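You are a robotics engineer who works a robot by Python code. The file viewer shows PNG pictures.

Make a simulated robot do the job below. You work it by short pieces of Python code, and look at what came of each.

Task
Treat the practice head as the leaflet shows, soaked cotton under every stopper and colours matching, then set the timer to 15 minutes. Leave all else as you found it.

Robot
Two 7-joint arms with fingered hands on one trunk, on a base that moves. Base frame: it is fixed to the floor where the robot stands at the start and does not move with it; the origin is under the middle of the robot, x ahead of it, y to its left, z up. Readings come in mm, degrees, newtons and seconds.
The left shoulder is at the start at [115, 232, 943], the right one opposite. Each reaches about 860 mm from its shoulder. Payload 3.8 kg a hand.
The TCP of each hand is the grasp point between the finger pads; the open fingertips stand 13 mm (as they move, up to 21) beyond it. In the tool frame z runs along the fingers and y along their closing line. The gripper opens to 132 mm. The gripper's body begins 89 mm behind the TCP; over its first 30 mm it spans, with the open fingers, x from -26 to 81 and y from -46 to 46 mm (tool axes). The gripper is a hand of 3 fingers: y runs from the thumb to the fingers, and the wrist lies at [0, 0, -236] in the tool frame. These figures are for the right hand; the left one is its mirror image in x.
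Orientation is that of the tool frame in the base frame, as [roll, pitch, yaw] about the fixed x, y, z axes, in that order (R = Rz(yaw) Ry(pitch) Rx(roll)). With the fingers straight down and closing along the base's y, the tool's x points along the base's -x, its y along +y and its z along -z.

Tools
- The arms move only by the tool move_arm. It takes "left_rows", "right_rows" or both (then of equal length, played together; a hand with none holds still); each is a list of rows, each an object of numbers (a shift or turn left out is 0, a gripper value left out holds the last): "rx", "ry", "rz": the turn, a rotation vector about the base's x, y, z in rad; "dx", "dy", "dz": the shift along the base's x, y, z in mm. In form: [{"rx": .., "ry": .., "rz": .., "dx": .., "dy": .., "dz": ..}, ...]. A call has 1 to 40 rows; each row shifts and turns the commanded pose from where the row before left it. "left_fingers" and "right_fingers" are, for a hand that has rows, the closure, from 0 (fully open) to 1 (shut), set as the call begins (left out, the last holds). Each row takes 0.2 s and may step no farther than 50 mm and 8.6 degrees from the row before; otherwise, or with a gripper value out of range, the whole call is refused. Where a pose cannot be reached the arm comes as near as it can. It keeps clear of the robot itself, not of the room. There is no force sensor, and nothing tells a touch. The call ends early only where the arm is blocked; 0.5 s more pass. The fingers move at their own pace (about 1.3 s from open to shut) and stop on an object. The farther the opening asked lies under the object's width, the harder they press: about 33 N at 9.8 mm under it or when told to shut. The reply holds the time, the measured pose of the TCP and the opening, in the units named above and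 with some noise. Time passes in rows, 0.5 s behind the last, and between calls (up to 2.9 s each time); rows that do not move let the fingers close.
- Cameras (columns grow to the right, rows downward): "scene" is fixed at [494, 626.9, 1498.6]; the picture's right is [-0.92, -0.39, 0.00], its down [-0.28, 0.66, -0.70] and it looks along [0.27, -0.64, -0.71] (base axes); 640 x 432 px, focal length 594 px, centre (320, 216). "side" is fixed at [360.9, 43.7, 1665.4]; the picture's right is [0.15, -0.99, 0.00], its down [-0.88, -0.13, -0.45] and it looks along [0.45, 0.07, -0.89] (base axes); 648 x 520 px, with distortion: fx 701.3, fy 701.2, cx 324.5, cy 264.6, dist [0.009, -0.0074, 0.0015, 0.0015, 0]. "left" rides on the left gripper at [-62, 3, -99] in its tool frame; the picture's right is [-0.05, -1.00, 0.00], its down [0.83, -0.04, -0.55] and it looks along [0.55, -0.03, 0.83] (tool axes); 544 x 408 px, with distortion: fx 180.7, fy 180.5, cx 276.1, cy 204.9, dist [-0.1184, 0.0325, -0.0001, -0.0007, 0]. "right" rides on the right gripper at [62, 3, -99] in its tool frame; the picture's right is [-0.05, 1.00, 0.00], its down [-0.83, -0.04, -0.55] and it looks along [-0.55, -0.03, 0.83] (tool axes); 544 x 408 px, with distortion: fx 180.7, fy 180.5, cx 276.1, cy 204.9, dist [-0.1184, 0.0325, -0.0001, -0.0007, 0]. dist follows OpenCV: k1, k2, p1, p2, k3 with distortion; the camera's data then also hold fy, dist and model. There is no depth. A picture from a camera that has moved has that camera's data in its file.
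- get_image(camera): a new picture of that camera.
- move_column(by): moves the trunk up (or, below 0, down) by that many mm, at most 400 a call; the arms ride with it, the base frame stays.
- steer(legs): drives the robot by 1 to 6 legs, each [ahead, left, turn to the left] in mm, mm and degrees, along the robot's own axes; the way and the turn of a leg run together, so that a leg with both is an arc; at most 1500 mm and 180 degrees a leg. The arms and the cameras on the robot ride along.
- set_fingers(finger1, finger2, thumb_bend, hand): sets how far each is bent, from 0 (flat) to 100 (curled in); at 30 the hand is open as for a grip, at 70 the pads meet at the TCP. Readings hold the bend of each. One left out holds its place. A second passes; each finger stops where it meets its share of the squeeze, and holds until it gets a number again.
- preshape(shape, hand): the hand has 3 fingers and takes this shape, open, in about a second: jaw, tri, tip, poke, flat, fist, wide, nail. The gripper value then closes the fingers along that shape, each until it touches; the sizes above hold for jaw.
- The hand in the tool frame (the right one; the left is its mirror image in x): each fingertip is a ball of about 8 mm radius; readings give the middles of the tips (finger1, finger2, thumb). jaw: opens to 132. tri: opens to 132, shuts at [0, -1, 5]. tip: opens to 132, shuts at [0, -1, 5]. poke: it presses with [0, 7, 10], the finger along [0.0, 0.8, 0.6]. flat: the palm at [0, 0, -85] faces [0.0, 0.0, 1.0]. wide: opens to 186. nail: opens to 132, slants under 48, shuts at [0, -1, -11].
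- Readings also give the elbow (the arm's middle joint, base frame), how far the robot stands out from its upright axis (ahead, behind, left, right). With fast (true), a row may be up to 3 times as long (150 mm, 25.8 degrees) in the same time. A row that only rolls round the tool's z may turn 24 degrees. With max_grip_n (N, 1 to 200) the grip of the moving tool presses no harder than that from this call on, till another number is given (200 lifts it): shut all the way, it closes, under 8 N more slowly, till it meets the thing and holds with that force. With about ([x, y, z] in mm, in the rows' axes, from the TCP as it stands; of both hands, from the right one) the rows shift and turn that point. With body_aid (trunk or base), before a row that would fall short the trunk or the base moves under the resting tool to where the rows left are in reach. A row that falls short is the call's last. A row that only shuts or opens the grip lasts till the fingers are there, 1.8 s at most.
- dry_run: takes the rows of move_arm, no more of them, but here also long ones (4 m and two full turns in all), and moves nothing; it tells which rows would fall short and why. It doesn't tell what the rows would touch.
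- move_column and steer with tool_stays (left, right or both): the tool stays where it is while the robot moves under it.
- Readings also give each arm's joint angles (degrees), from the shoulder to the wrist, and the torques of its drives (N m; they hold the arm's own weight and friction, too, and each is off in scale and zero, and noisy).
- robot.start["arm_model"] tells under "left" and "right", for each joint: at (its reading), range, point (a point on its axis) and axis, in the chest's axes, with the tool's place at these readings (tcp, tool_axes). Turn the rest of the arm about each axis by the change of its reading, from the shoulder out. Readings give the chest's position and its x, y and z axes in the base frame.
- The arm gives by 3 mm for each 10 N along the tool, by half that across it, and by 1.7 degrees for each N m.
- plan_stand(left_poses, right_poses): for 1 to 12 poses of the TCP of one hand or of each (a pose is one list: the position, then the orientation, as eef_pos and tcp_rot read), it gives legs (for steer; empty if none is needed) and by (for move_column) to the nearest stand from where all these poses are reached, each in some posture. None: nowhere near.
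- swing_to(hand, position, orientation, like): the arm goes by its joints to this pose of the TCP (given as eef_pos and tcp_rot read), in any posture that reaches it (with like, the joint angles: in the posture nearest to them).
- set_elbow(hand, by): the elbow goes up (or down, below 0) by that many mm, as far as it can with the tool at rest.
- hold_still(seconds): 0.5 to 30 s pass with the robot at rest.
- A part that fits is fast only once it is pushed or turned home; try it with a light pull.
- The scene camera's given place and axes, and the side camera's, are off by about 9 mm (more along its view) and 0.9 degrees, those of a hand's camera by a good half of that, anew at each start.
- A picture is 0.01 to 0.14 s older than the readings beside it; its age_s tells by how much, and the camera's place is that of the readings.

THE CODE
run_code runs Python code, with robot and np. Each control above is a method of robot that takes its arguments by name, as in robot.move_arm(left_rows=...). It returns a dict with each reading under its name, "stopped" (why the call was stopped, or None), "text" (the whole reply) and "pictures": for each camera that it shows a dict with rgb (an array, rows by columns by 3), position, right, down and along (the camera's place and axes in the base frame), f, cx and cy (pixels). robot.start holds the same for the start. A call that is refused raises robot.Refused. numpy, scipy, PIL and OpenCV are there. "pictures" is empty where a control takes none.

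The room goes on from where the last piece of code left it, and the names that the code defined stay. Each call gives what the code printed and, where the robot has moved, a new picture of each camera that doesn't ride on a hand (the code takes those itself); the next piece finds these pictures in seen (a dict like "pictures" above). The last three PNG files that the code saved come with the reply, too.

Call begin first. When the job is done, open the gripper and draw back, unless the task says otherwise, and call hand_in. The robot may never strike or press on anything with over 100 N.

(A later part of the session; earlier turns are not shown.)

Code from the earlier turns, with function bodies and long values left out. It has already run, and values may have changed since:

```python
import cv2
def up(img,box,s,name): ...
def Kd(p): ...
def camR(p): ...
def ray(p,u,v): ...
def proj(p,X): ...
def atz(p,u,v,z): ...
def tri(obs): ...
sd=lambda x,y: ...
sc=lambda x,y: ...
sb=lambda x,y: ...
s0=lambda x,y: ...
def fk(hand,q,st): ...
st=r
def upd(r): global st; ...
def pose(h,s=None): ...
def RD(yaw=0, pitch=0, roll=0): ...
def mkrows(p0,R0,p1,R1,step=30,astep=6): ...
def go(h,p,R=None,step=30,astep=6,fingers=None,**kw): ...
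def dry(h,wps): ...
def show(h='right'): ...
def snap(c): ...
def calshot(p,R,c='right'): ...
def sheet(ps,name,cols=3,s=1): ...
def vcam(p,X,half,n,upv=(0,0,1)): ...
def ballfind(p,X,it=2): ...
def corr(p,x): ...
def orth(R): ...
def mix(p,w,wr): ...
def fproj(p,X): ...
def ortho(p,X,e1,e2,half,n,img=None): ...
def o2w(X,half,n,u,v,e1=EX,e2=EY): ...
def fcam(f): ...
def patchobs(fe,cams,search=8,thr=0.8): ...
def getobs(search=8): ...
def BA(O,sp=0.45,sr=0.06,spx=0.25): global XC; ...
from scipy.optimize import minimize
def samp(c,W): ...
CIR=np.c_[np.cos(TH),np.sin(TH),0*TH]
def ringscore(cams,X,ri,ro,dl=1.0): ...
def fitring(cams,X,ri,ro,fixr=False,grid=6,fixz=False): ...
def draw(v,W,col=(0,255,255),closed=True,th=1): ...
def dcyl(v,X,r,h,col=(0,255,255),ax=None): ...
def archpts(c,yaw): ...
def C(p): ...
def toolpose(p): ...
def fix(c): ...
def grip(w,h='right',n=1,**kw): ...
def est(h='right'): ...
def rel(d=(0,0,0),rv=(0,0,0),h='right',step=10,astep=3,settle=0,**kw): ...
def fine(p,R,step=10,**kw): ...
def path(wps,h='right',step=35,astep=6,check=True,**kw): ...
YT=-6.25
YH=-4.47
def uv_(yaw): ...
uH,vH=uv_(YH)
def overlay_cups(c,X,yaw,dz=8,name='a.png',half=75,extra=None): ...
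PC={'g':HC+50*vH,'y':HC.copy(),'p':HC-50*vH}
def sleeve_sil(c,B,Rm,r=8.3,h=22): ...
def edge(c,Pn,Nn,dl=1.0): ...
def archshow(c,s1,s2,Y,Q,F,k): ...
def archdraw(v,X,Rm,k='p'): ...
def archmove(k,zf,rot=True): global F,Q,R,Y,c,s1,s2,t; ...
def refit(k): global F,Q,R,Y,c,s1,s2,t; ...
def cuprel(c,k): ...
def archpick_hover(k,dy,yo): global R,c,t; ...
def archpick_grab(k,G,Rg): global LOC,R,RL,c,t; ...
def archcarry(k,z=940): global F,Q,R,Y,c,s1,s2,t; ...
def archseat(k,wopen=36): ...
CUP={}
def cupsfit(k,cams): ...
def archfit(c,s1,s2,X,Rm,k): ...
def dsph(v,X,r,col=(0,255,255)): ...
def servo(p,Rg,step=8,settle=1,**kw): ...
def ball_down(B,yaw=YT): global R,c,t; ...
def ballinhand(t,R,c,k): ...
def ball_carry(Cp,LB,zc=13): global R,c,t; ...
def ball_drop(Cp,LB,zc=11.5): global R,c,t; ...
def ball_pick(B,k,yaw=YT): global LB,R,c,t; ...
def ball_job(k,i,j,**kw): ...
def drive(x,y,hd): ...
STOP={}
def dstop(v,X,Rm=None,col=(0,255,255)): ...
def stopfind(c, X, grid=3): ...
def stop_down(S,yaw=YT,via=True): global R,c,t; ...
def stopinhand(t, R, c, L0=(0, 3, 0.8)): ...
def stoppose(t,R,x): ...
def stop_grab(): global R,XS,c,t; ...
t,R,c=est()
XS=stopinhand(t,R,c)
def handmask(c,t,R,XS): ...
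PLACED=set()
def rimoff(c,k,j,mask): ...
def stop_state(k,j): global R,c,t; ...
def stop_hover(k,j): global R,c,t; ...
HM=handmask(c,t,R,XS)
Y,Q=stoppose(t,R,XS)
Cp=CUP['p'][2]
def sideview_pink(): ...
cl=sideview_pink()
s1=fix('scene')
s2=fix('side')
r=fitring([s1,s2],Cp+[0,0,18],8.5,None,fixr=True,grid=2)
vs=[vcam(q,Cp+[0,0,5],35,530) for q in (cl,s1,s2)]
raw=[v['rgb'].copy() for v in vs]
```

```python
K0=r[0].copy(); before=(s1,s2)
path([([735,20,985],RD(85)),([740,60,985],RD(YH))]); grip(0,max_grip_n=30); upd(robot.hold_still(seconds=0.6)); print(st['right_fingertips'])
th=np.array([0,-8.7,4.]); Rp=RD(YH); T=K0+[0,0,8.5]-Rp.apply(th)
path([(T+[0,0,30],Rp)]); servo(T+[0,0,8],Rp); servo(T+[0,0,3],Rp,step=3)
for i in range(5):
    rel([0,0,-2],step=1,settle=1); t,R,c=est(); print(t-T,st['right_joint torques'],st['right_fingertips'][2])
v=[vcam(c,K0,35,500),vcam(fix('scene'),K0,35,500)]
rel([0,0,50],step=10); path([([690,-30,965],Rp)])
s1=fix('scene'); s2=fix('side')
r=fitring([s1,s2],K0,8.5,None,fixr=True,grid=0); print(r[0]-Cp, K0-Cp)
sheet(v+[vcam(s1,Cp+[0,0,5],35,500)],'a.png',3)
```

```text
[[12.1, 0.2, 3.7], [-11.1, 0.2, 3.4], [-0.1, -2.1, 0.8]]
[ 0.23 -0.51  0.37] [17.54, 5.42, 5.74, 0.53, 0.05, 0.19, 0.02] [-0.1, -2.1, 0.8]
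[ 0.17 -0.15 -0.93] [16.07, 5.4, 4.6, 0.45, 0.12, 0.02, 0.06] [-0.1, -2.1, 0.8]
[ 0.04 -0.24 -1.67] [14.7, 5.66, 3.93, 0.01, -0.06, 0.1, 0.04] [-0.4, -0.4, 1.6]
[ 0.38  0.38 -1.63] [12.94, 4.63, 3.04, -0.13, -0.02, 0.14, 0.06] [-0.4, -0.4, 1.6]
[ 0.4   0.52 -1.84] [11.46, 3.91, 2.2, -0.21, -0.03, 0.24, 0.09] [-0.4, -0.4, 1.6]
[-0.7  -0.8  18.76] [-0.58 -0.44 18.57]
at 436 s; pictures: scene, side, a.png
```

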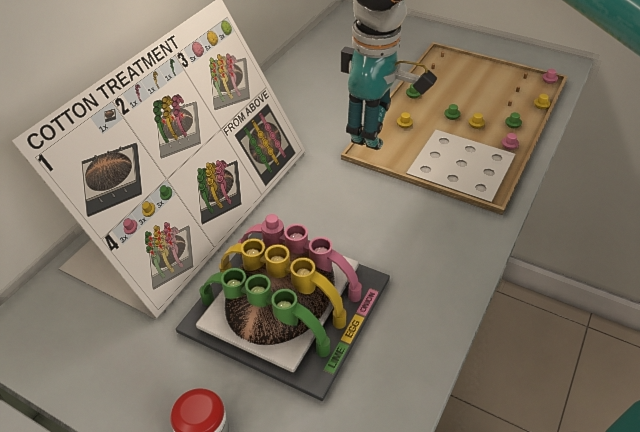

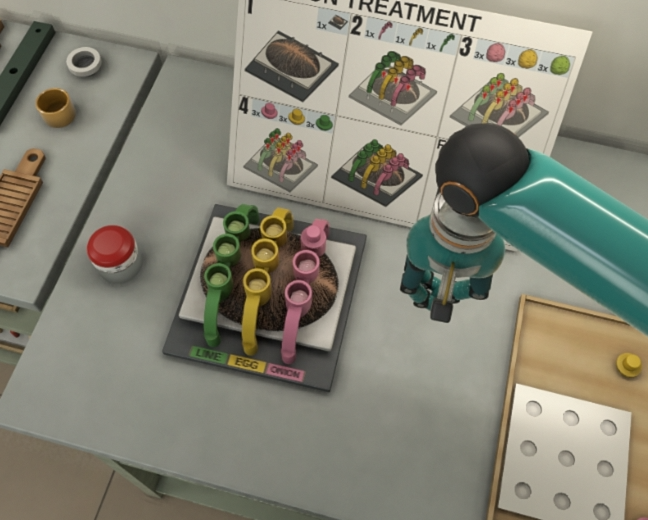

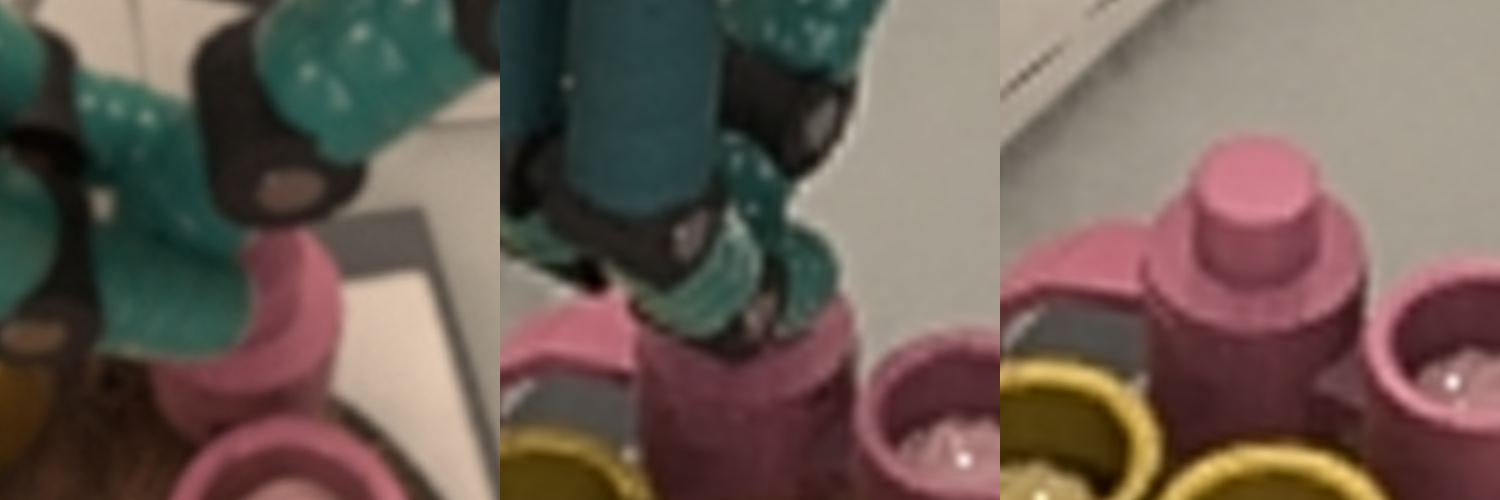

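```python
PLACED={('p',2)}; KN={('p',2):r[0].copy()}
def remeasure(verbose=False):
    s1=fix('scene'); s2=fix('side')
    for k in 'pyg':
        for j in range(3):
            if (k,j) in PLACED:
                X=fitring([s1,s2],KN.get((k,j),CUP[k][j]+[0,0,18.5]),8.5,None,fixr=True,grid=0)[0]; KN[(k,j)]=X
                if verbose: print(k,j,'knob-rim',X-CUP[k][j])
            else:
                X=fitring([s1,s2],CUP[k][j],12.6,None,fixr=True,grid=0,fixz=True)[0]
                if np.linalg.norm(X-CUP[k][j])>2: print('cup moved?',k,j,X-CUP[k][j])
                else: CUP[k][j]=X
    return s1,s2
for k,zs in {'p':(895,903.05,895),'g':(895.2,903.1,895.2),'y':(903.8,910.7,903.8)}.items(): CUP[k][:,2]=zs
def rimoff(c,k,j,mask):
    Pn=[];Nn=[]
    for jj in range(3):
        X=CUP[k][jj]
        if (k,jj) in PLACED: Pn.append(KN[(k,jj)]+8.5*CIR); Nn.append(CIR); continue
        for r in (12.6,16.3):
            cr=CIR[np.abs(CIR@vH)>0.3] if (r>13 and jj!=j) else CIR
            Pn.append(X+r*cr); Nn.append(cr)
    if sum((k,jj) in PLACED for jj in range(3))==2:
        for kk in ('pg' if k=='y' else 'y'):
            if (kk,0) in PLACED: Pn.append(KN[(kk,0)]+8.5*CIR); Nn.append(CIR)
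            else: Pn.append(CUP[kk][0]+12.6*CIR); Nn.append(CIR)
    Pn=np.concatenate(Pn);Nn=np.concatenate(Nn)
    uv=np.round(fproj(c,Pn)).astype(int); ok=(uv[:,0]>2)&(uv[:,0]<541)&(uv[:,1]>2)&(uv[:,1]<405)
    ok[ok]=mask[uv[ok,1],uv[ok,0]]==0
    Pn,Nn=Pn[ok],Nn[ok]
    if len(Pn)<14: print('few rim points'); return np.zeros(3),Pn
    f=lambda x:-edge(c,Pn+[x[0],x[1],0],Nn,0.9)+0.08*(x[0]**2+x[1]**2)
    x0=np.array(min(((f([a,b]),a,b) for a in np.arange(-2,2.1,1) for b in np.arange(-2,2.1,1)))[1:])
    r=minimize(f,x0,method='Nelder-Mead',options=dict(initial_simplex=np.r_[[x0],x0+np.eye(2)*.5],xatol=.03,fatol=1e-3))
    return np.r_[r.x,0],Pn+np.r_[r.x,0]
def stop_fetch(S,yaw=YT):
    v0=stop_down(S,yaw); v1=stop_grab()
    if not 6<st['right_gripper_width']<13: print('GRIP ODD'); return False,[v0,v1]
    return True,[v0]
def stop_measure():
    global t,R,c,XS,HM
    p0,R0=pose('right')
    path(([(np.r_[p0[:2],880],R0)] if p0[2]<870 else [])+[([690,-30,885],RD(YH))]); upd(robot.hold_still(seconds=0.5))
    t,R,c=est(); XS=stopinhand(t,R,c); ok=abs(XS[1]-2.5)<2 and abs(XS[2])<3 and np.hypot(*XS[3:])<5
    Y,Q=stoppose(t,R,XS); v=vcam(c,Y-[0,0,8],40,500); dstop(v,Y,Q)
    XS[3:]*=0.5; HM=handmask(c,t,R,XS); remeasure(); return ok,[v]
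def stop_insert(k,j,e):
    global t,R,c
    rel([0,0,-(e[2]+2.5)],step=1.5,settle=1); e,Q,Pn=stop_state(k,j)
    rel([0,0,-(e[2]+4.5)-3.0],step=1.5,settle=2); e,Q,Pn=stop_state(k,j); print('  torques',st['right_joint torques'],'w',st['right_gripper_width'])
    x2=stopinhand(t,R,c,XS[:3]); Y,Q=stoppose(t,R,x2); h=Y[2]-CUP[k][j][2]; print('knob height in hand',h)
    if h>20.5: print('NOT IN'); return False,[vcam(q,CUP[k][j]+[0,0,8],45,500) for q in (c,fix('side'))]
    rel([0,0,2.5],step=1.5); grip(20,n=3); rel([0,0,42],step=10,settle=1); PLACED.add((k,j))
    t,R,c=est(); return True,[vcam(q,CUP[k][j]+[0,0,8],45,500) for q in (c,)]
def stop_place(k,j):
    ok,v=stop_measure()
    if not ok: print('POSE ODD'); return False,v
    e,vs=stop_hover(k,j); v+=vs[:1]
    if np.hypot(*e[:2])>1.0: print('ALIGN?'); return False,v
    ok,v2=stop_insert(k,j,e); return ok,v+v2
for k in 'pgy':
    for S in STOP[k]:
        print(k,S,dry('right',[([670,-60,965],RD(YT)),(S+[0,0,60],RD(YT)),(S,RD(YT)),(S+[0,0,50],RD(YT)),([690,-30,885],RD(YH))]).split('\nright fingertips')[0])
```

```text
p [ 735.33 -238.45  829.4 ] every row is in reach
p [ 506.65 -298.88  829.4 ] every row is in reach
p [ 469.9 -544.5  829.4] every row is in reach
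g [ 716.92 -390.25  829.4 ] every row is in reach
g [ 626.41 -348.75  829.4 ] every row is in reach
g [ 511.91 -364.82  829.4 ] every row is in reach
y [ 703.95 -288.35  829.4 ] every row is in reach
y [ 576.73 -338.37  829.4 ] every row is in reach
y [ 471.2  -447.99  829.4 ] every row is in reach
at 440 s; pictures: scene, side
```

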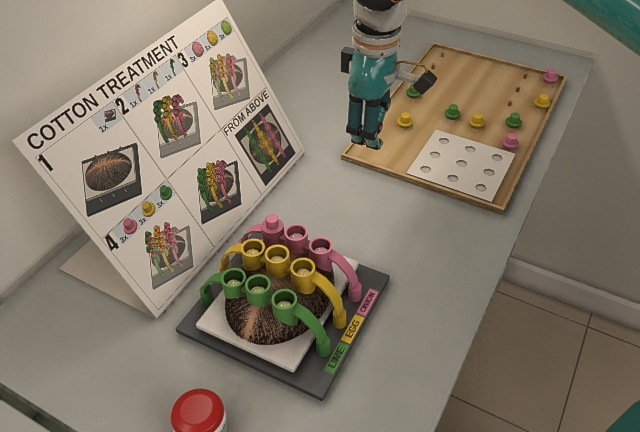

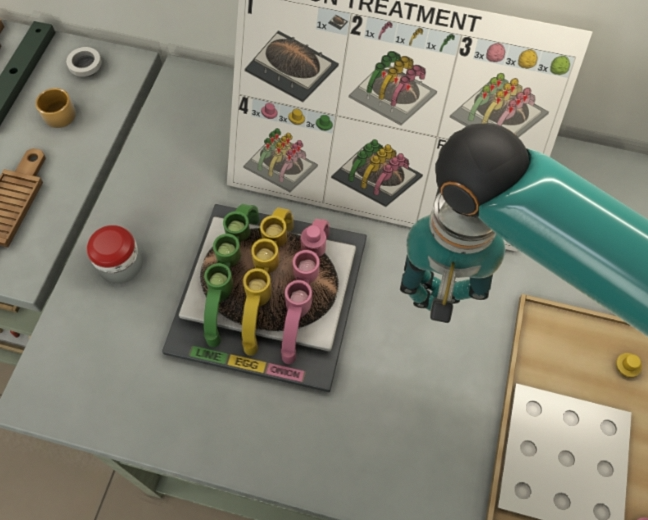

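```python
ok,V=stop_fetch(STOP['p'][1])
if ok: ok,v=stop_place('p',1); V+=v
sheet(V,'a.png',4,0.8)
```

```text
find [-0.01 -0.01  0.  ] err [ 0.54 -1.    0.  ] [-0.27 -0.6   0.23]
closed 9.0 [[11.7, 12.7, 5.0], [-12.5, 12.0, 4.7], [-0.4, -12.2, 3.3]]
8.9
stopper in hand [ 0.21  3.62  0.17 -0.88 -0.29] -16.5
stopper in hand [ 0.33  3.63  0.16 -1.09  1.12] -20.7
rimoff [0.34 0.44 0.  ] 152 plug-rim [-0.8   1.66 16.76] tilt [ 0.01 -0.53]
rimoff [-0.04  0.46  0.  ] 154 plug-rim [-0.19  0.09 10.08] tilt [ 0.73 -0.84]
rimoff [ 0.74 -0.06  0.  ] 146 plug-rim [-0.06 -0.01  2.41] tilt [ 0.71 -0.85]
rimoff [ 0.36 -0.35  0.  ] 145 plug-rim [ 0.1   0.2  -2.19] tilt [ 0.71 -0.81]
rimoff [ 0.96 -0.18  0.  ] 138 plug-rim [-0.02  0.41 -4.76] tilt [ 0.4  -0.69]
  torques [13.67, 4.75, 4.08, 0.16, 0.23, -0.15, 0.05] w 8.5
stopper in hand [ 0.25  3.57  0.25 -2.57 -1.52] -13.0
knob height in hand 17.64875838277453
at 465 s; pictures: scene, side, a.png
```

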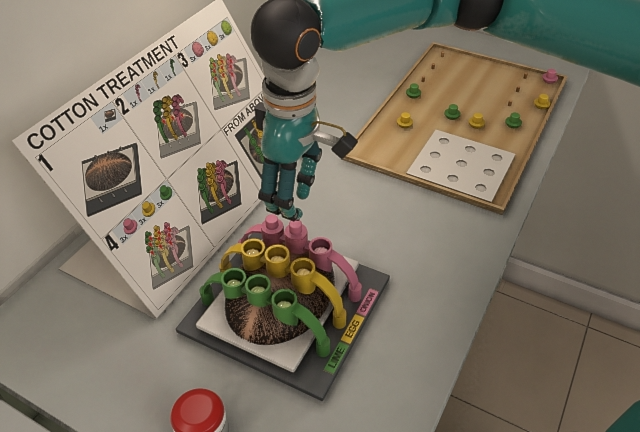

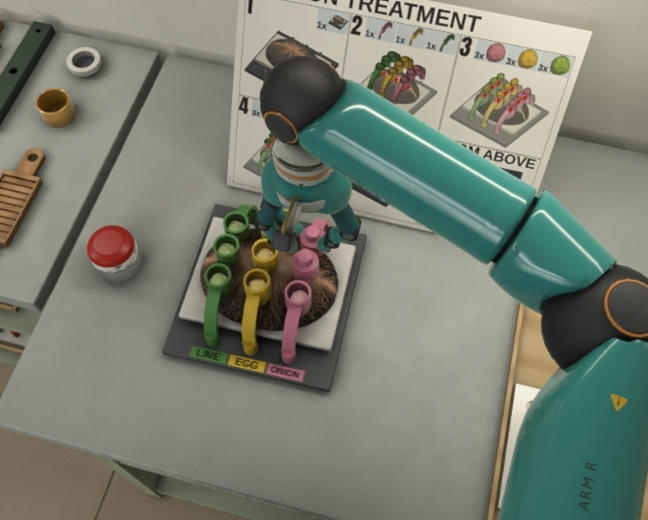

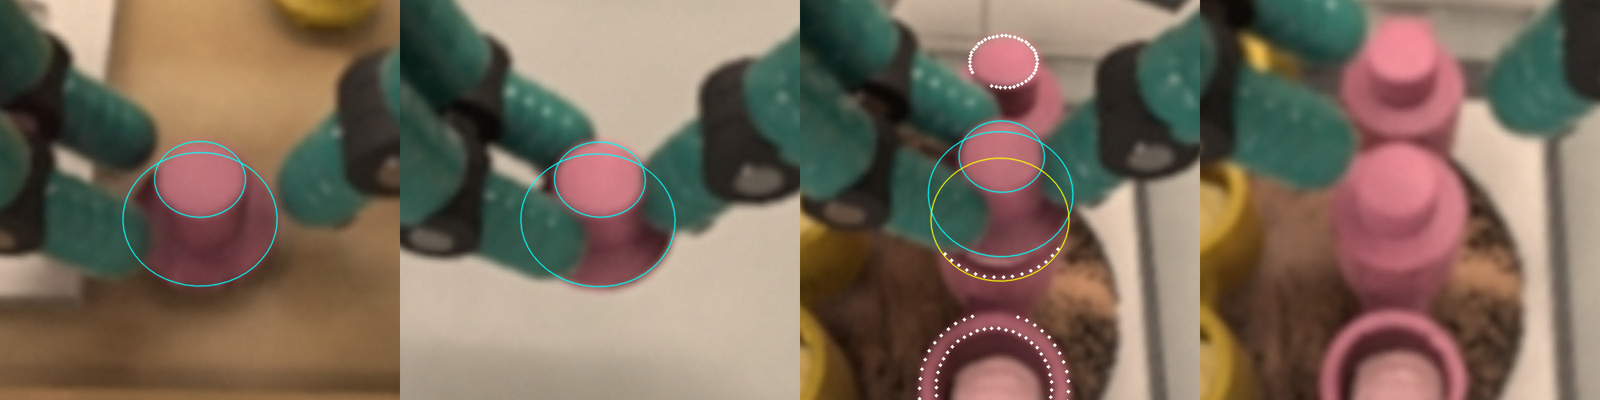

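```python
ok,V=stop_fetch(STOP['p'][2]); show()
if ok: ok,v=stop_place('p',0); V+=v
sheet(V,'a.png',4,0.8)
```

```text
find [-1.19 -1.53  0.  ] err [-0.07  0.44 -1.13] [0.23 0.17 0.1 ]
closed 10.5 [[12.0, 12.4, 5.1], [-12.0, 14.1, 5.0], [-0.1, -12.0, 4.4]]
10.5
stopper in hand [-0.15  4.05 -1.5   0.25 -4.56] -13.3
right [467.8, -548.2, 855.2] [179.9, -0.1, 173.8] w 10.5 q [88.1, 133.6, -124.4, 78.1, 131.9, -55.1, -123.3] elb [285.4, -366.8, 1242.1] base [140.8, 137.4, 18.1] t 476.1
stopper in hand [-0.    4.07 -1.79 -2.05  0.32] -19.2
rimoff [ 0.86 -0.35  0.  ] 167 plug-rim [ 0.08  2.33 18.29] tilt [ 0.11 -1.01]
rimoff [ 0.47 -0.1   0.  ] 149 plug-rim [1.59 0.46 7.32] tilt [ 0.17 -1.08]
rimoff [-1.41 -0.34  0.  ] 97 plug-rim [-0.12  0.83  1.31] tilt [ 0.18 -1.06]
rimoff [-0.34  0.22  0.  ] 120 plug-rim [-0.28 -0.32  3.  ] tilt [ 0.15 -1.05]
rimoff [ 0.79 -2.37  0.  ] 99 plug-rim [-1.42  1.48 -1.36] tilt [ 0.15 -1.05]
rimoff [ 0.83 -1.28  0.  ] 100 plug-rim [-0.48  0.53 -3.54] tilt [-0.16 -1.23]
  torques [12.76, 5.92, 4.29, -0.31, -0.24, -0.08, 0.04] w 10.7
stopper in hand [-0.01  3.94 -2.35 -4.42 -2.88] -14.7
knob height in hand 19.513052834746986
at 492 s; pictures: scene, side, a.png
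```

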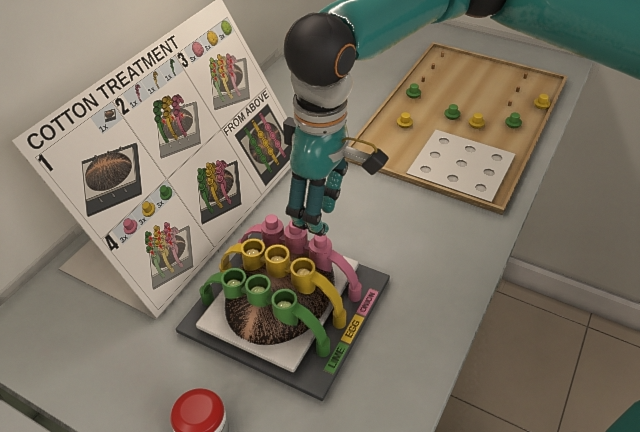

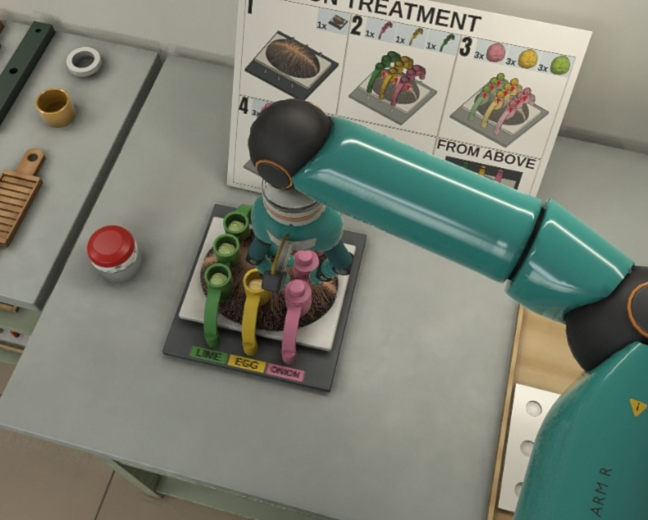

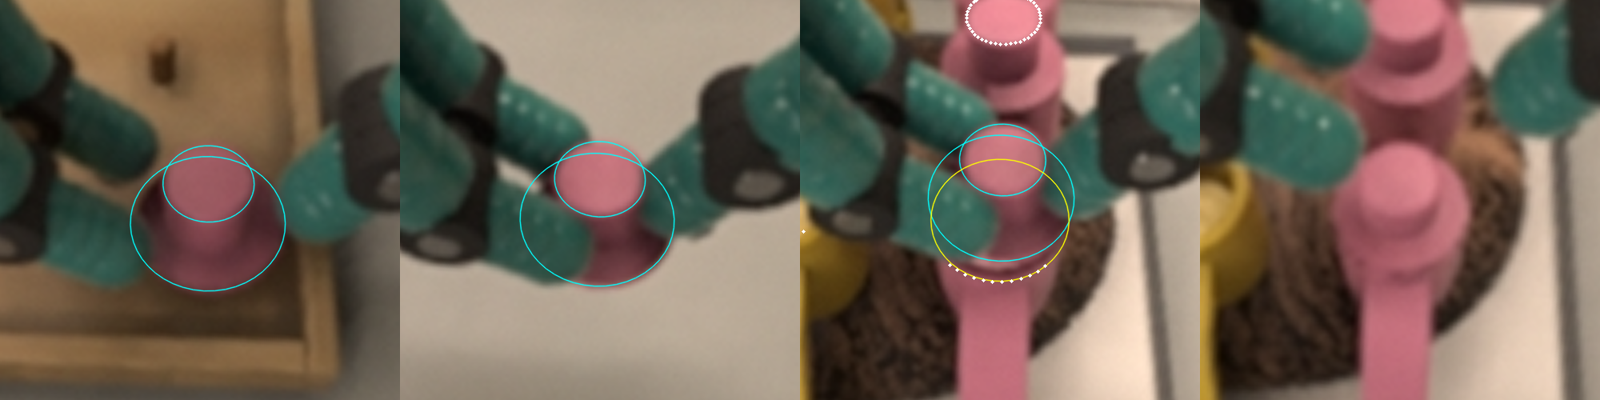

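```python
path([([670,-60,965],RD(YT))]); s1,s2=remeasure(True)
ok,V=stop_fetch(STOP['g'][0])
if ok: ok,v=stop_place('g',2); V+=v
sheet(V+[vcam(s1,CUP['p'][1],65,500),vcam(s2,CUP['p'][1],65,500)],'a.png',4,0.8)
```

```text
p 0 knob-rim [ 0.25  0.26 18.48]
p 1 knob-rim [ 0.33  0.85 18.31]
p 2 knob-rim [-0.34 -0.05 18.41]
find [0.   0.78 0.  ] err [ 0.01 -0.43 -0.98] [0.07 0.09 0.07]
closed 10.8 [[12.3, 13.1, 5.0], [-11.8, 11.6, 5.0], [0.3, -12.7, 3.0]]
11.3
stopper in hand [ 0.28  3.35 -0.3   1.27 -2.73] -14.0
stopper in hand [ 0.16  3.54 -0.77  0.5   1.35] -20.5
rimoff [-0.24  0.75  0.  ] 206 plug-rim [-2.39 -0.4  16.55] tilt [0.84 0.2 ]
rimoff [-0.21 -0.08  0.  ] 200 plug-rim [ 0.09 -0.6   8.21] tilt [0.49 0.12]
rimoff [0.48 1.48 0.  ] 191 plug-rim [-0.32  0.65  2.63] tilt [0.57 0.16]
rimoff [0.4  1.38 0.  ] 191 plug-rim [-0.35  0.79  2.52] tilt [0.58 0.21]
rimoff [-0.02 -0.36  0.  ] 191 plug-rim [1.02 0.09 1.99] tilt [0.66 0.16]
ALIGN?
at 513 s; pictures: scene, side, a.png
```

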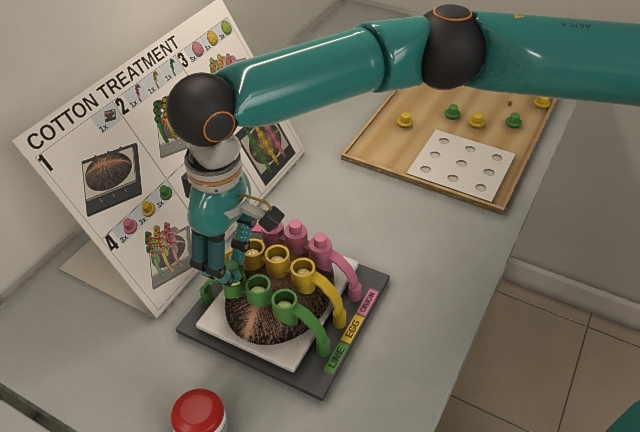

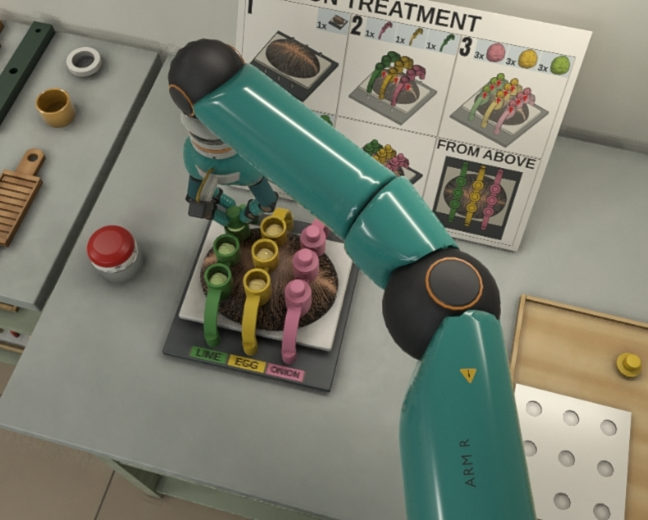

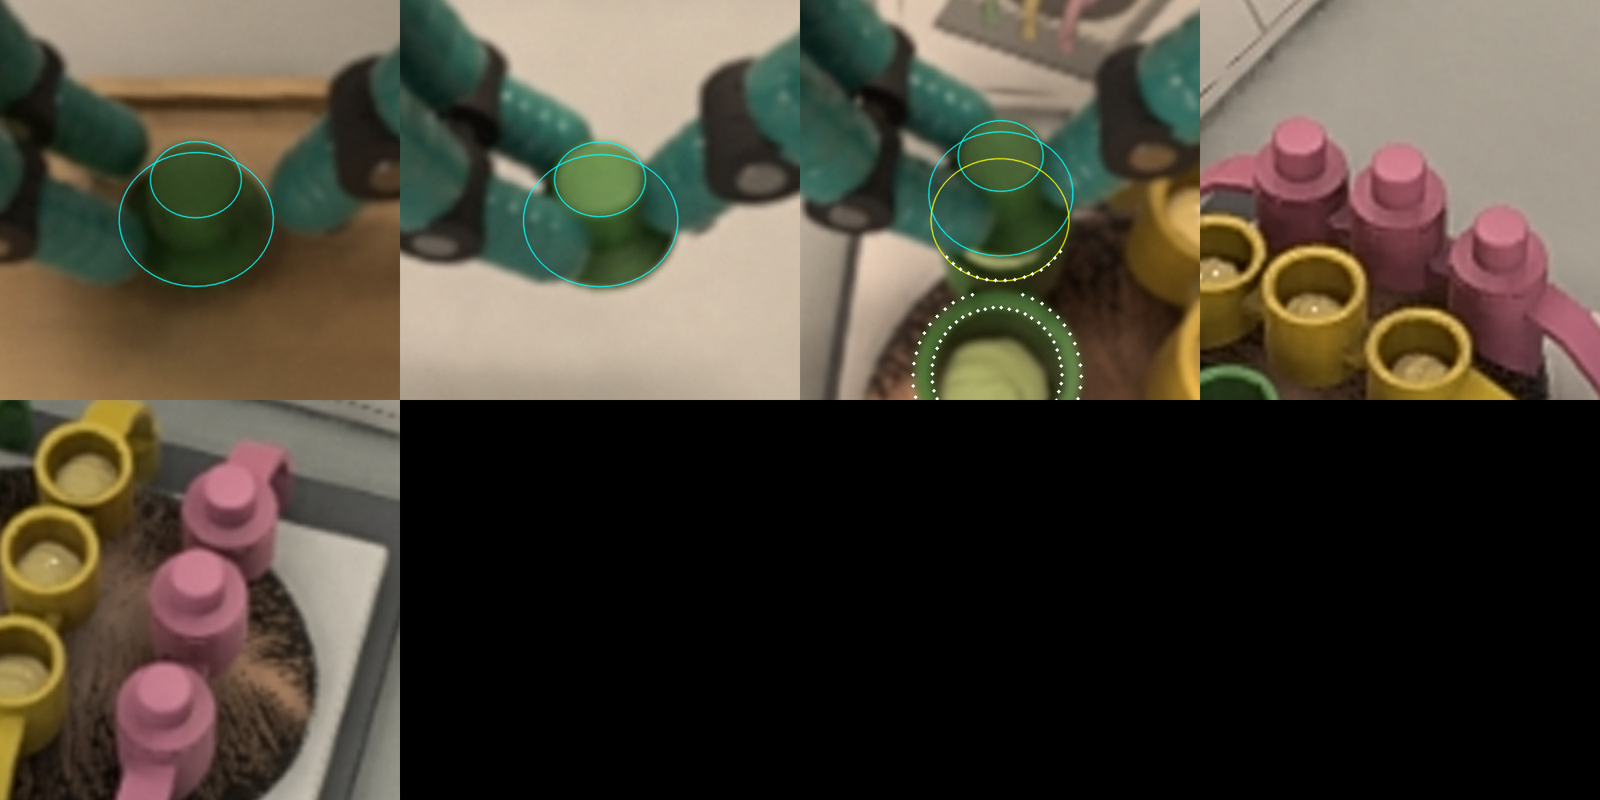

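```python
rel([-0.8,0,-0.5],settle=1); e,Q,Pn=stop_state('g',2)
V=[]
if np.hypot(*e[:2])<1.2: ok,V=stop_insert('g',2,e)
if V: sheet(V,'a.png',2,0.8)
```

```text
rimoff [-0.05 -0.34  0.  ] 192 plug-rim [0.87 0.29 2.2 ] tilt [0.65 0.16]
rimoff [0.17 0.18 0.  ] 182 plug-rim [-0.02  0.83 -2.3 ] tilt [0.55 0.15]
rimoff [-0.74  0.83  0.  ] 176 plug-rim [ 0.3   0.87 -5.47] tilt [ 0.41 -0.  ]
  torques [16.3, 5.02, 3.51, 0.47, 0.18, 0.0, 0.08] w 11.4
stopper in hand [ 0.14  2.85 -1.56  1.92 -3.33] -10.0
knob height in hand 17.813297431079718
at 520 s; pictures: scene, side, a.png
```

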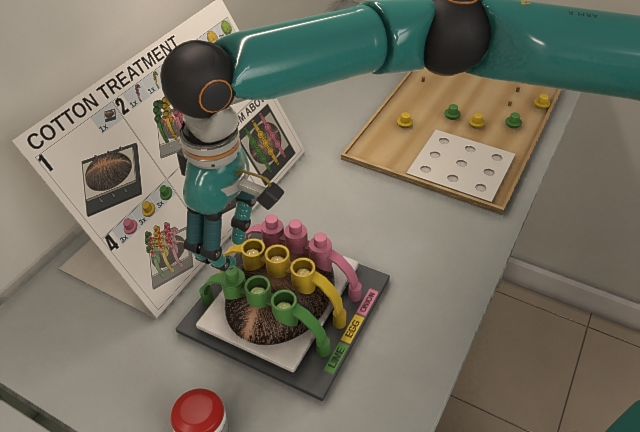

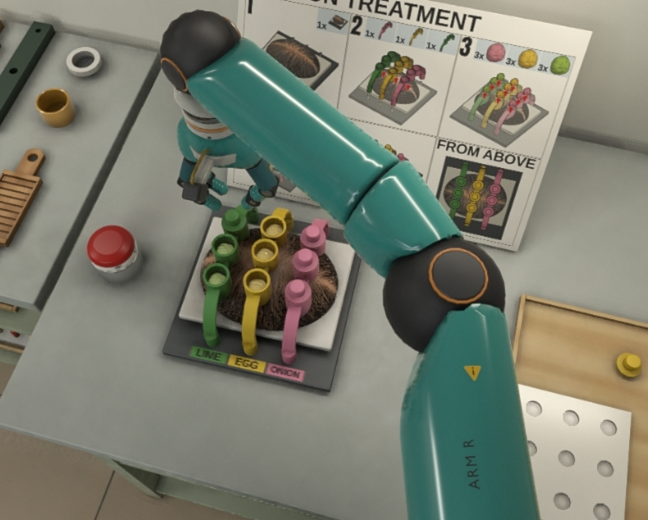

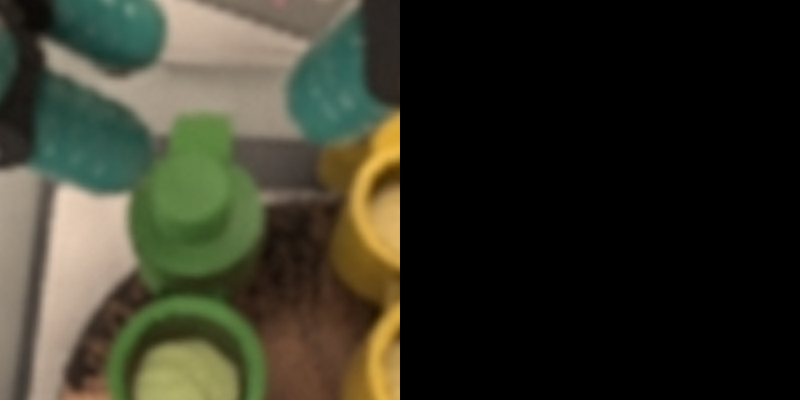

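```python
def stop_place(k,j):
    ok,v=stop_measure()
    print('cups',CUP[k]-PC[k]-np.outer([-38,0,38],uH),{a:np.round(b-CUP[a[0]][a[1]],1) for a,b in KN.items() if a[0]==k})
    if not ok: print('POSE ODD'); return False,v
    e,vs=stop_hover(k,j); v+=vs[:1]
    if np.hypot(*e[:2])>1.2: print('ALIGN?'); return False,v
    ok,v2=stop_insert(k,j,e); return ok,v+v2
ok,V=stop_fetch(STOP['g'][1])
if ok: ok,v=stop_place('g',1); V+=v
sheet(V,'a.png',4,0.8)
```

```text
find [1.85 0.68 0.  ] err [-1.47  1.51  1.64] [0.03 0.04 0.08]
closed 8.1 [[12.1, 12.0, 5.4], [-12.2, 13.3, 5.7], [0.1, -13.3, 4.3]]
8.1
stopper in hand [ 0.01  3.4  -0.66 -2.39  1.08] -15.0
stopper in hand [-0.04  3.64 -0.64 -2.05  1.59] -19.7
cup moved? g 1 [-0.1   2.08  0.  ]
cups [[  0.07   1.53 895.2 ]
 [  0.29  -0.37 903.1 ]
 [  0.2   -0.47 895.2 ]] {('g', 2): array([-0.6,  2.5, 18.5])}
rimoff [0.06 0.36 0.  ] 146 plug-rim [-1.88 -0.69 17.75] tilt [ 0.73 -1.28]
rimoff [-0.2   0.32  0.  ] 147 plug-rim [-0.02  0.    7.77] tilt [ 0.5  -0.79]
rimoff [ 0.13 -0.19  0.  ] 143 plug-rim [-0.08  0.01  3.49] tilt [ 0.78 -1.3 ]
rimoff [ 1.06 -1.48  0.  ] 148 plug-rim [-0.91  1.4   0.74] tilt [ 0.7 -1.3]
rimoff [ 0.36 -1.06  0.  ] 136 plug-rim [-1.13  2.62 -4.54] tilt [ 0.52 -1.54]
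  torques [12.36, 4.7, 1.92, 0.38, 0.04, -0.05, 0.02] w 9.0
stopper in hand [ 0.    3.83 -1.84  0.18 -1.44] -10.1
knob height in hand 19.15190164033197
at 545 s; pictures: scene, side, a.png
```

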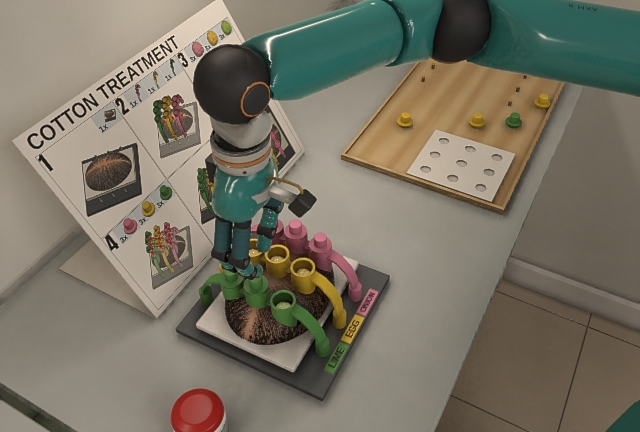

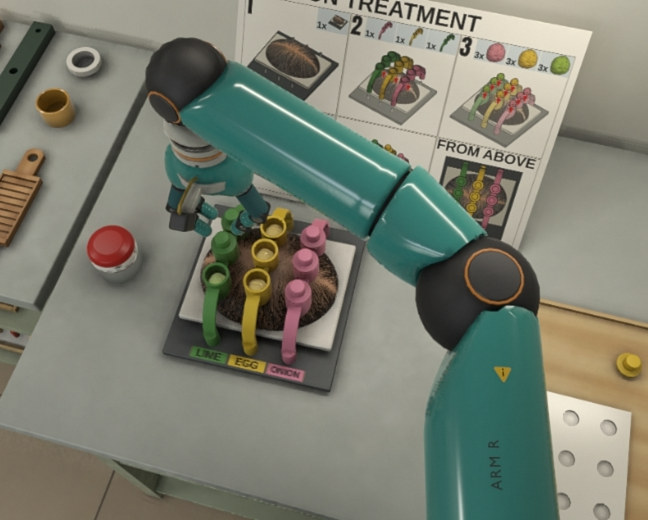

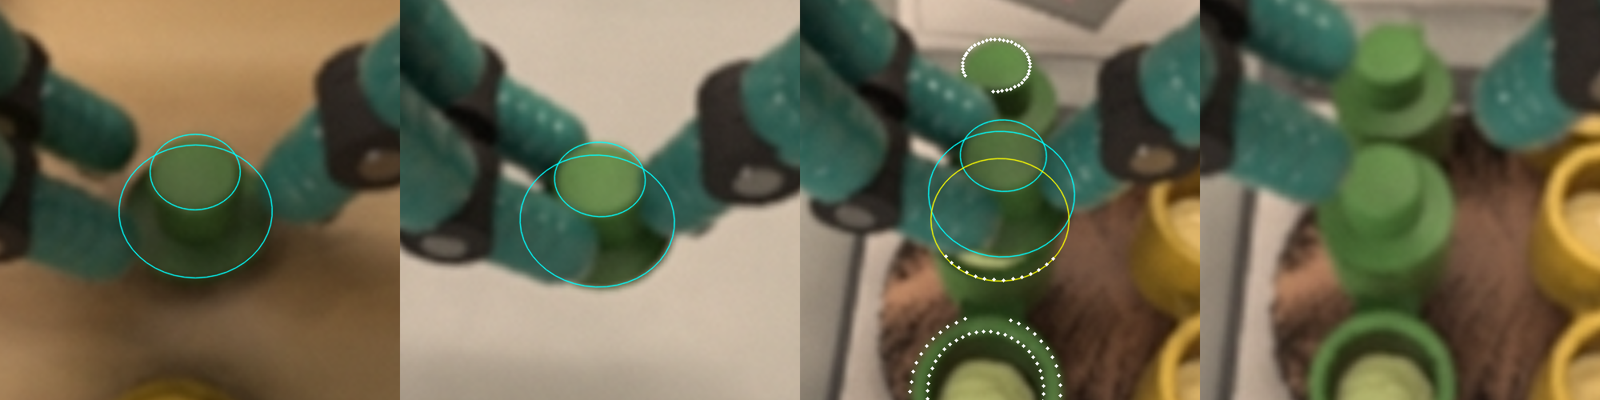

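```python
def remeasure(verbose=False):
    s1=fix('scene'); s2=fix('side')
    for k in 'pyg':
        for j in range(3):
            X0=PC[k]+38*(j-1)*uH+[0,0,CUP[k][j][2]]
            if (k,j) in PLACED:
                X=fitring([s1,s2],KN.get((k,j),CUP[k][j]+[0,0,18.5]),8.5,None,fixr=True,grid=0)[0]; KN[(k,j)]=X
                if verbose: print(k,j,'knob vs nominal rim',X-X0)
            else:
                X=fitring([s1,s2],CUP[k][j],12.6,None,fixr=True,grid=2,fixz=True)[0]
                if np.linalg.norm(X-X0)>4.5: print('cup moved?',k,j,X-X0)
                else: CUP[k][j]=X
                if verbose: print(k,j,'rim vs nominal',X-X0)
    return s1,s2
path([([670,-60,965],RD(YT))]); s1,s2=remeasure(True)
def feet(s1,s2):
    vs=[]
    for k in 'gyp':
        for j in (-1,1):
            F0=PC[k]+92*j*uH+[0,0,812.6]
            for q in (s1,s2):
                v=vcam(q,F0+[0,0,10],22,260); dcyl(v,F0,9,23); vs.append(v)
    return vs
sheet(feet(s1,s2),'a.png',4); sheet([vcam(s1,CUP['g'][1],75,700),vcam(s2,CUP['g'][1],75,700)],'b.png',2)
```

```text
p 0 knob vs nominal rim [ 0.38 -0.03 18.46]
p 1 knob vs nominal rim [ 0.53 -0.15 18.29]
p 2 knob vs nominal rim [ 0.29 -0.13 18.34]
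y 0 rim vs nominal [0.23 0.14 0.  ]
y 1 rim vs nominal [0.21 0.21 0.  ]
y 2 rim vs nominal [0.38 0.14 0.  ]
g 0 rim vs nominal [0.84 2.36 0.  ]
g 1 knob vs nominal rim [ 0.74  3.12 18.74]
g 2 knob vs nominal rim [ 0.55  2.85 18.29]
at 547 s; pictures: scene, side, a.png, b.png
```

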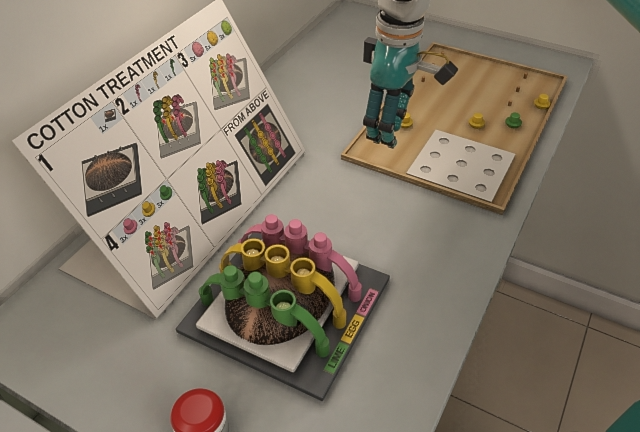

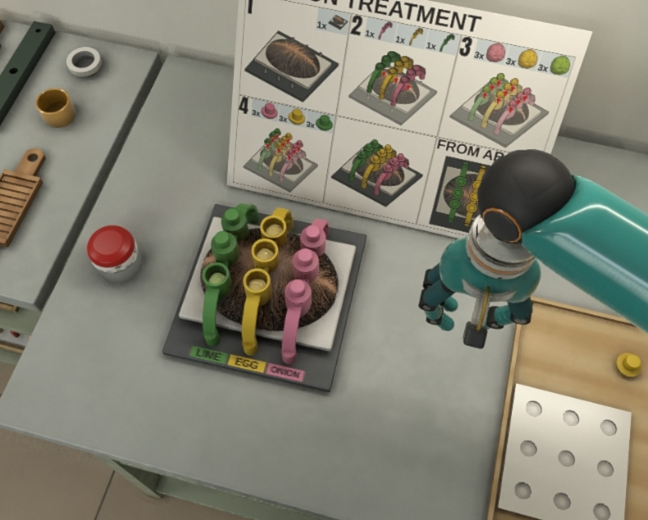

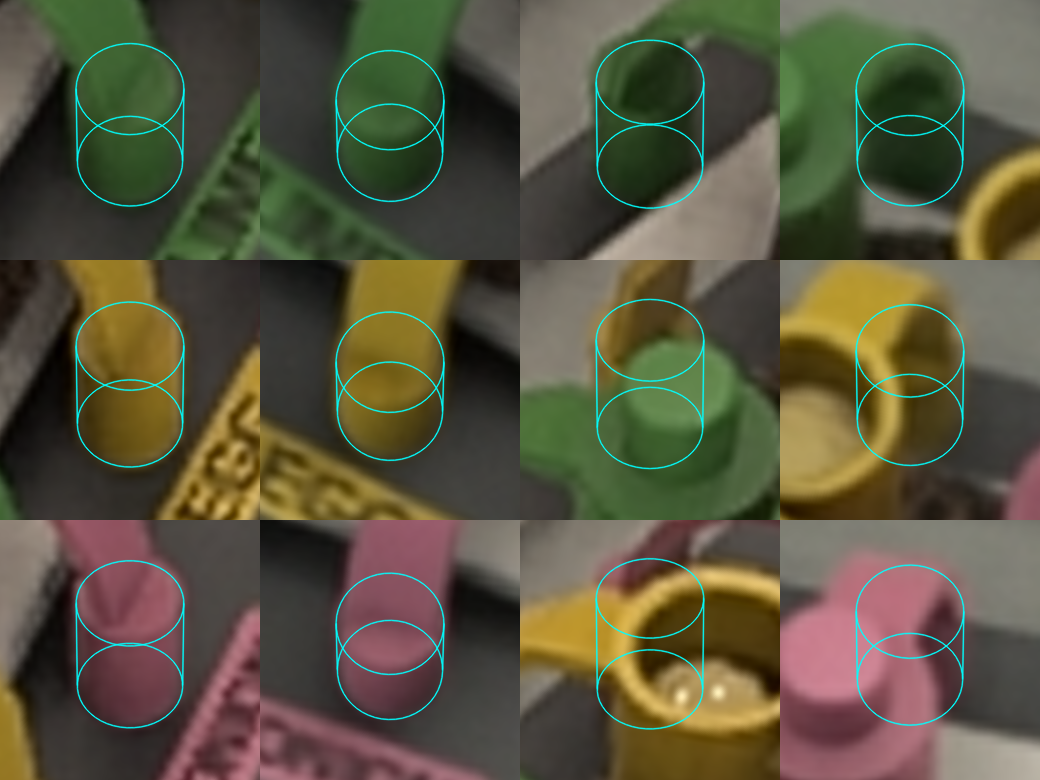

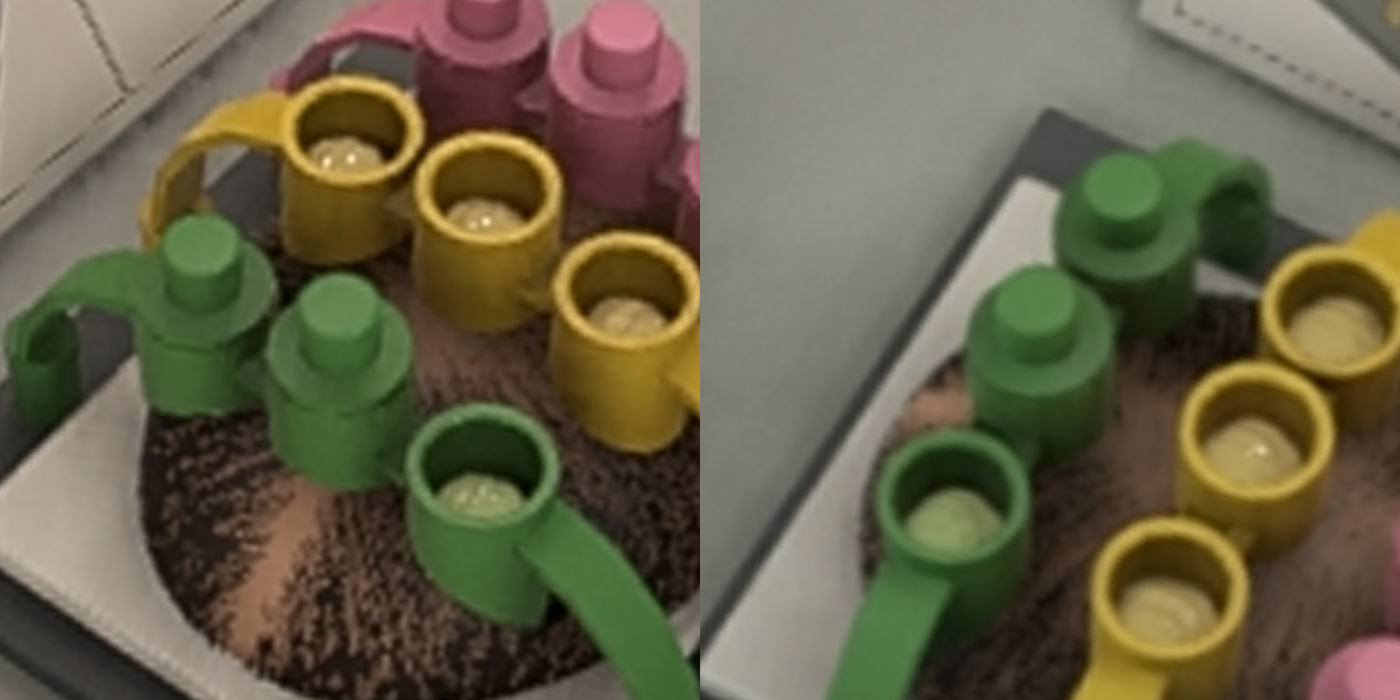

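```python
ok,V=stop_fetch(STOP['g'][2])
if ok:
    ok,v=stop_measure(); V+=v
    if ok:
        e,vs=stop_hover('g',0); V+=vs[:1]
        if np.hypot(*e[:2])<1.2:
            rel([0,0,-(e[2]+2.5)],step=1.5,settle=1); e,Q,Pn=stop_state('g',0)
            rel([0,0,-(e[2]+4.5)-1.0],step=1.5,settle=2); e,Q,Pn=stop_state('g',0); print(st['right_joint torques'])
            x2=stopinhand(t,R,c,XS[:3]); Y,Q=stoppose(t,R,x2); print('knob',Y-(PC['g']-38*uH+[0,0,895.2]))
            V+=[vcam(fix('side'),CUP['g'][0]+[0,0,8],45,500)]
sheet(V,'a.png',4,0.8)
```

```text
find [-0.28 -0.35  0.  ] err [ 1.28 -0.06 -0.49] [ 0.31  0.12 -0.48]
closed 7.3 [[12.2, 11.7, 5.9], [-11.6, 10.5, 5.9], [-0.7, -13.8, 3.3]]
7.3
stopper in hand [ 0.34  2.23  1.29 -0.48  0.84] -15.7
stopper in hand [ 0.41  2.23  1.36 -1.58  1.36] -20.6
rimoff [-0.21  0.03  0.  ] 178 plug-rim [-1.68  1.79 17.71] tilt [ 0.63 -0.75]
rimoff [-0.3  -1.19  0.  ] 177 plug-rim [ 1.86 -1.08  7.39] tilt [ 0.65 -0.74]
rimoff [ 0.25 -0.49  0.  ] 154 plug-rim [-0.79  1.05  4.31] tilt [ 0.81 -1.14]
rimoff [ 0.32 -0.65  0.  ] 151 plug-rim [-0.36 -0.07  2.99] tilt [ 0.82 -1.18]
rimoff [0.17 0.28 0.  ] 149 plug-rim [ 0.47  0.29 -2.45] tilt [ 0.81 -1.15]
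rimoff [-0.23  0.04  0.  ] 134 plug-rim [ 1.18 -0.14 -5.94] tilt [ 0.85 -1.15]
[17.87, 5.03, 5.67, -0.3, 0.15, 0.18, 0.05]
stopper in hand [ 0.17  2.46  1.69 -0.18 -2.58] -10.8
knob [ 2.39  2.05 16.23]
at 568 s; pictures: scene, side, a.png
```

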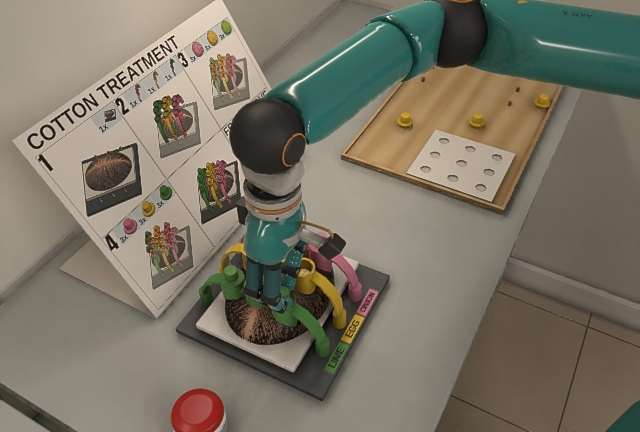

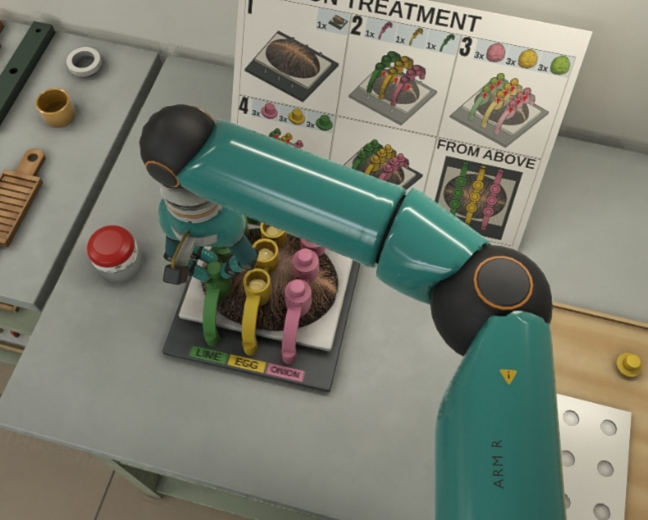

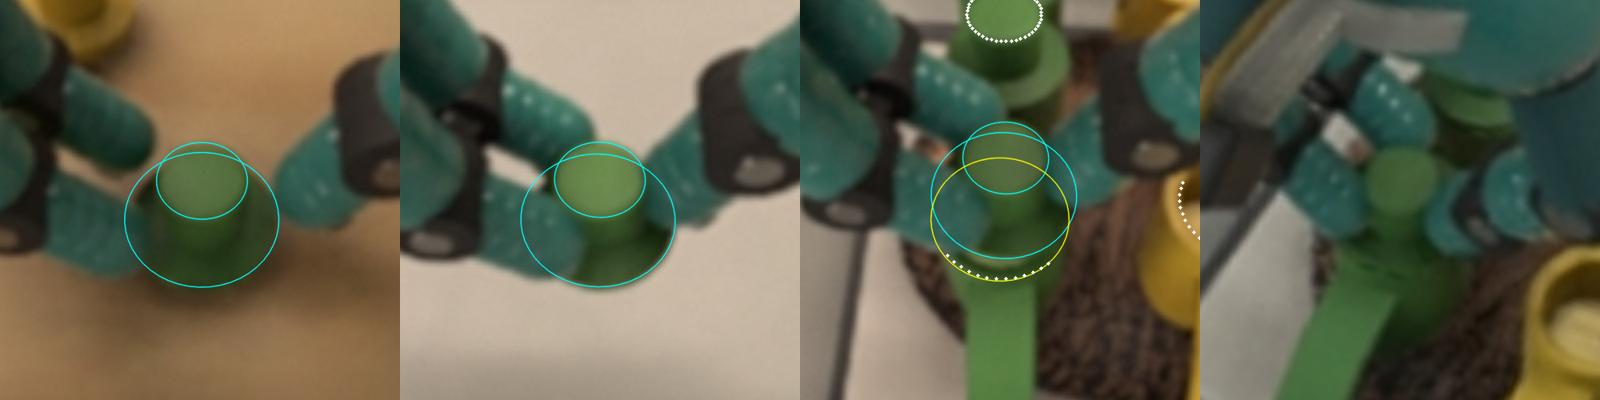

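```python
rel([-0.8,-2.5,-1.0],step=1,settle=2); t,R,c=est(); print(stoppose(t,R,XS)[0]-(PC['g']-38*uH+[0,0,895.2]),st['right_joint torques'])
rel([0,0,-1.5],step=1,settle=2); t,R,c=est(); print(stoppose(t,R,XS)[0]-(PC['g']-38*uH+[0,0,895.2]),st['right_joint torques'])
rel([0,0,2.0],step=1.5); grip(20,n=3); rel([0,0,45],step=10,settle=1); PLACED.add(('g',0))
path([([670,-60,965],RD(YT))])
for j in (1,2): KN[('g',j)]-=[0,1.2,0]
CUP['g'][0]-=[0,1.2,0]
s1,s2=remeasure(); s1,s2=remeasure(True)
sheet([vcam(s1,CUP['y'][1],95,700),vcam(s2,CUP['y'][1],95,700)],'b.png',2)
```

```text
[ 0.41 -0.67 16.18] [17.2, 5.05, 5.59, -0.09, 0.17, 0.14, 0.07]
[ 1.18 -1.3  16.08] [15.19, 4.81, 4.57, -0.12, 0.18, -0.06, 0.02]
p 0 knob vs nominal rim [ 0.35 -0.04 18.48]
p 1 knob vs nominal rim [ 0.56 -0.16 18.27]
p 2 knob vs nominal rim [ 0.22 -0.1  18.41]
y 0 rim vs nominal [0.2  0.16 0.  ]
y 1 rim vs nominal [0.21 0.21 0.  ]
y 2 rim vs nominal [0.34 0.12 0.  ]
g 0 knob vs nominal rim [ 0.04  0.3  18.11]
g 1 knob vs nominal rim [ 0.12  0.35 18.43]
g 2 knob vs nominal rim [ 0.09  0.21 18.25]
at 576 s; pictures: scene, side, b.png
```

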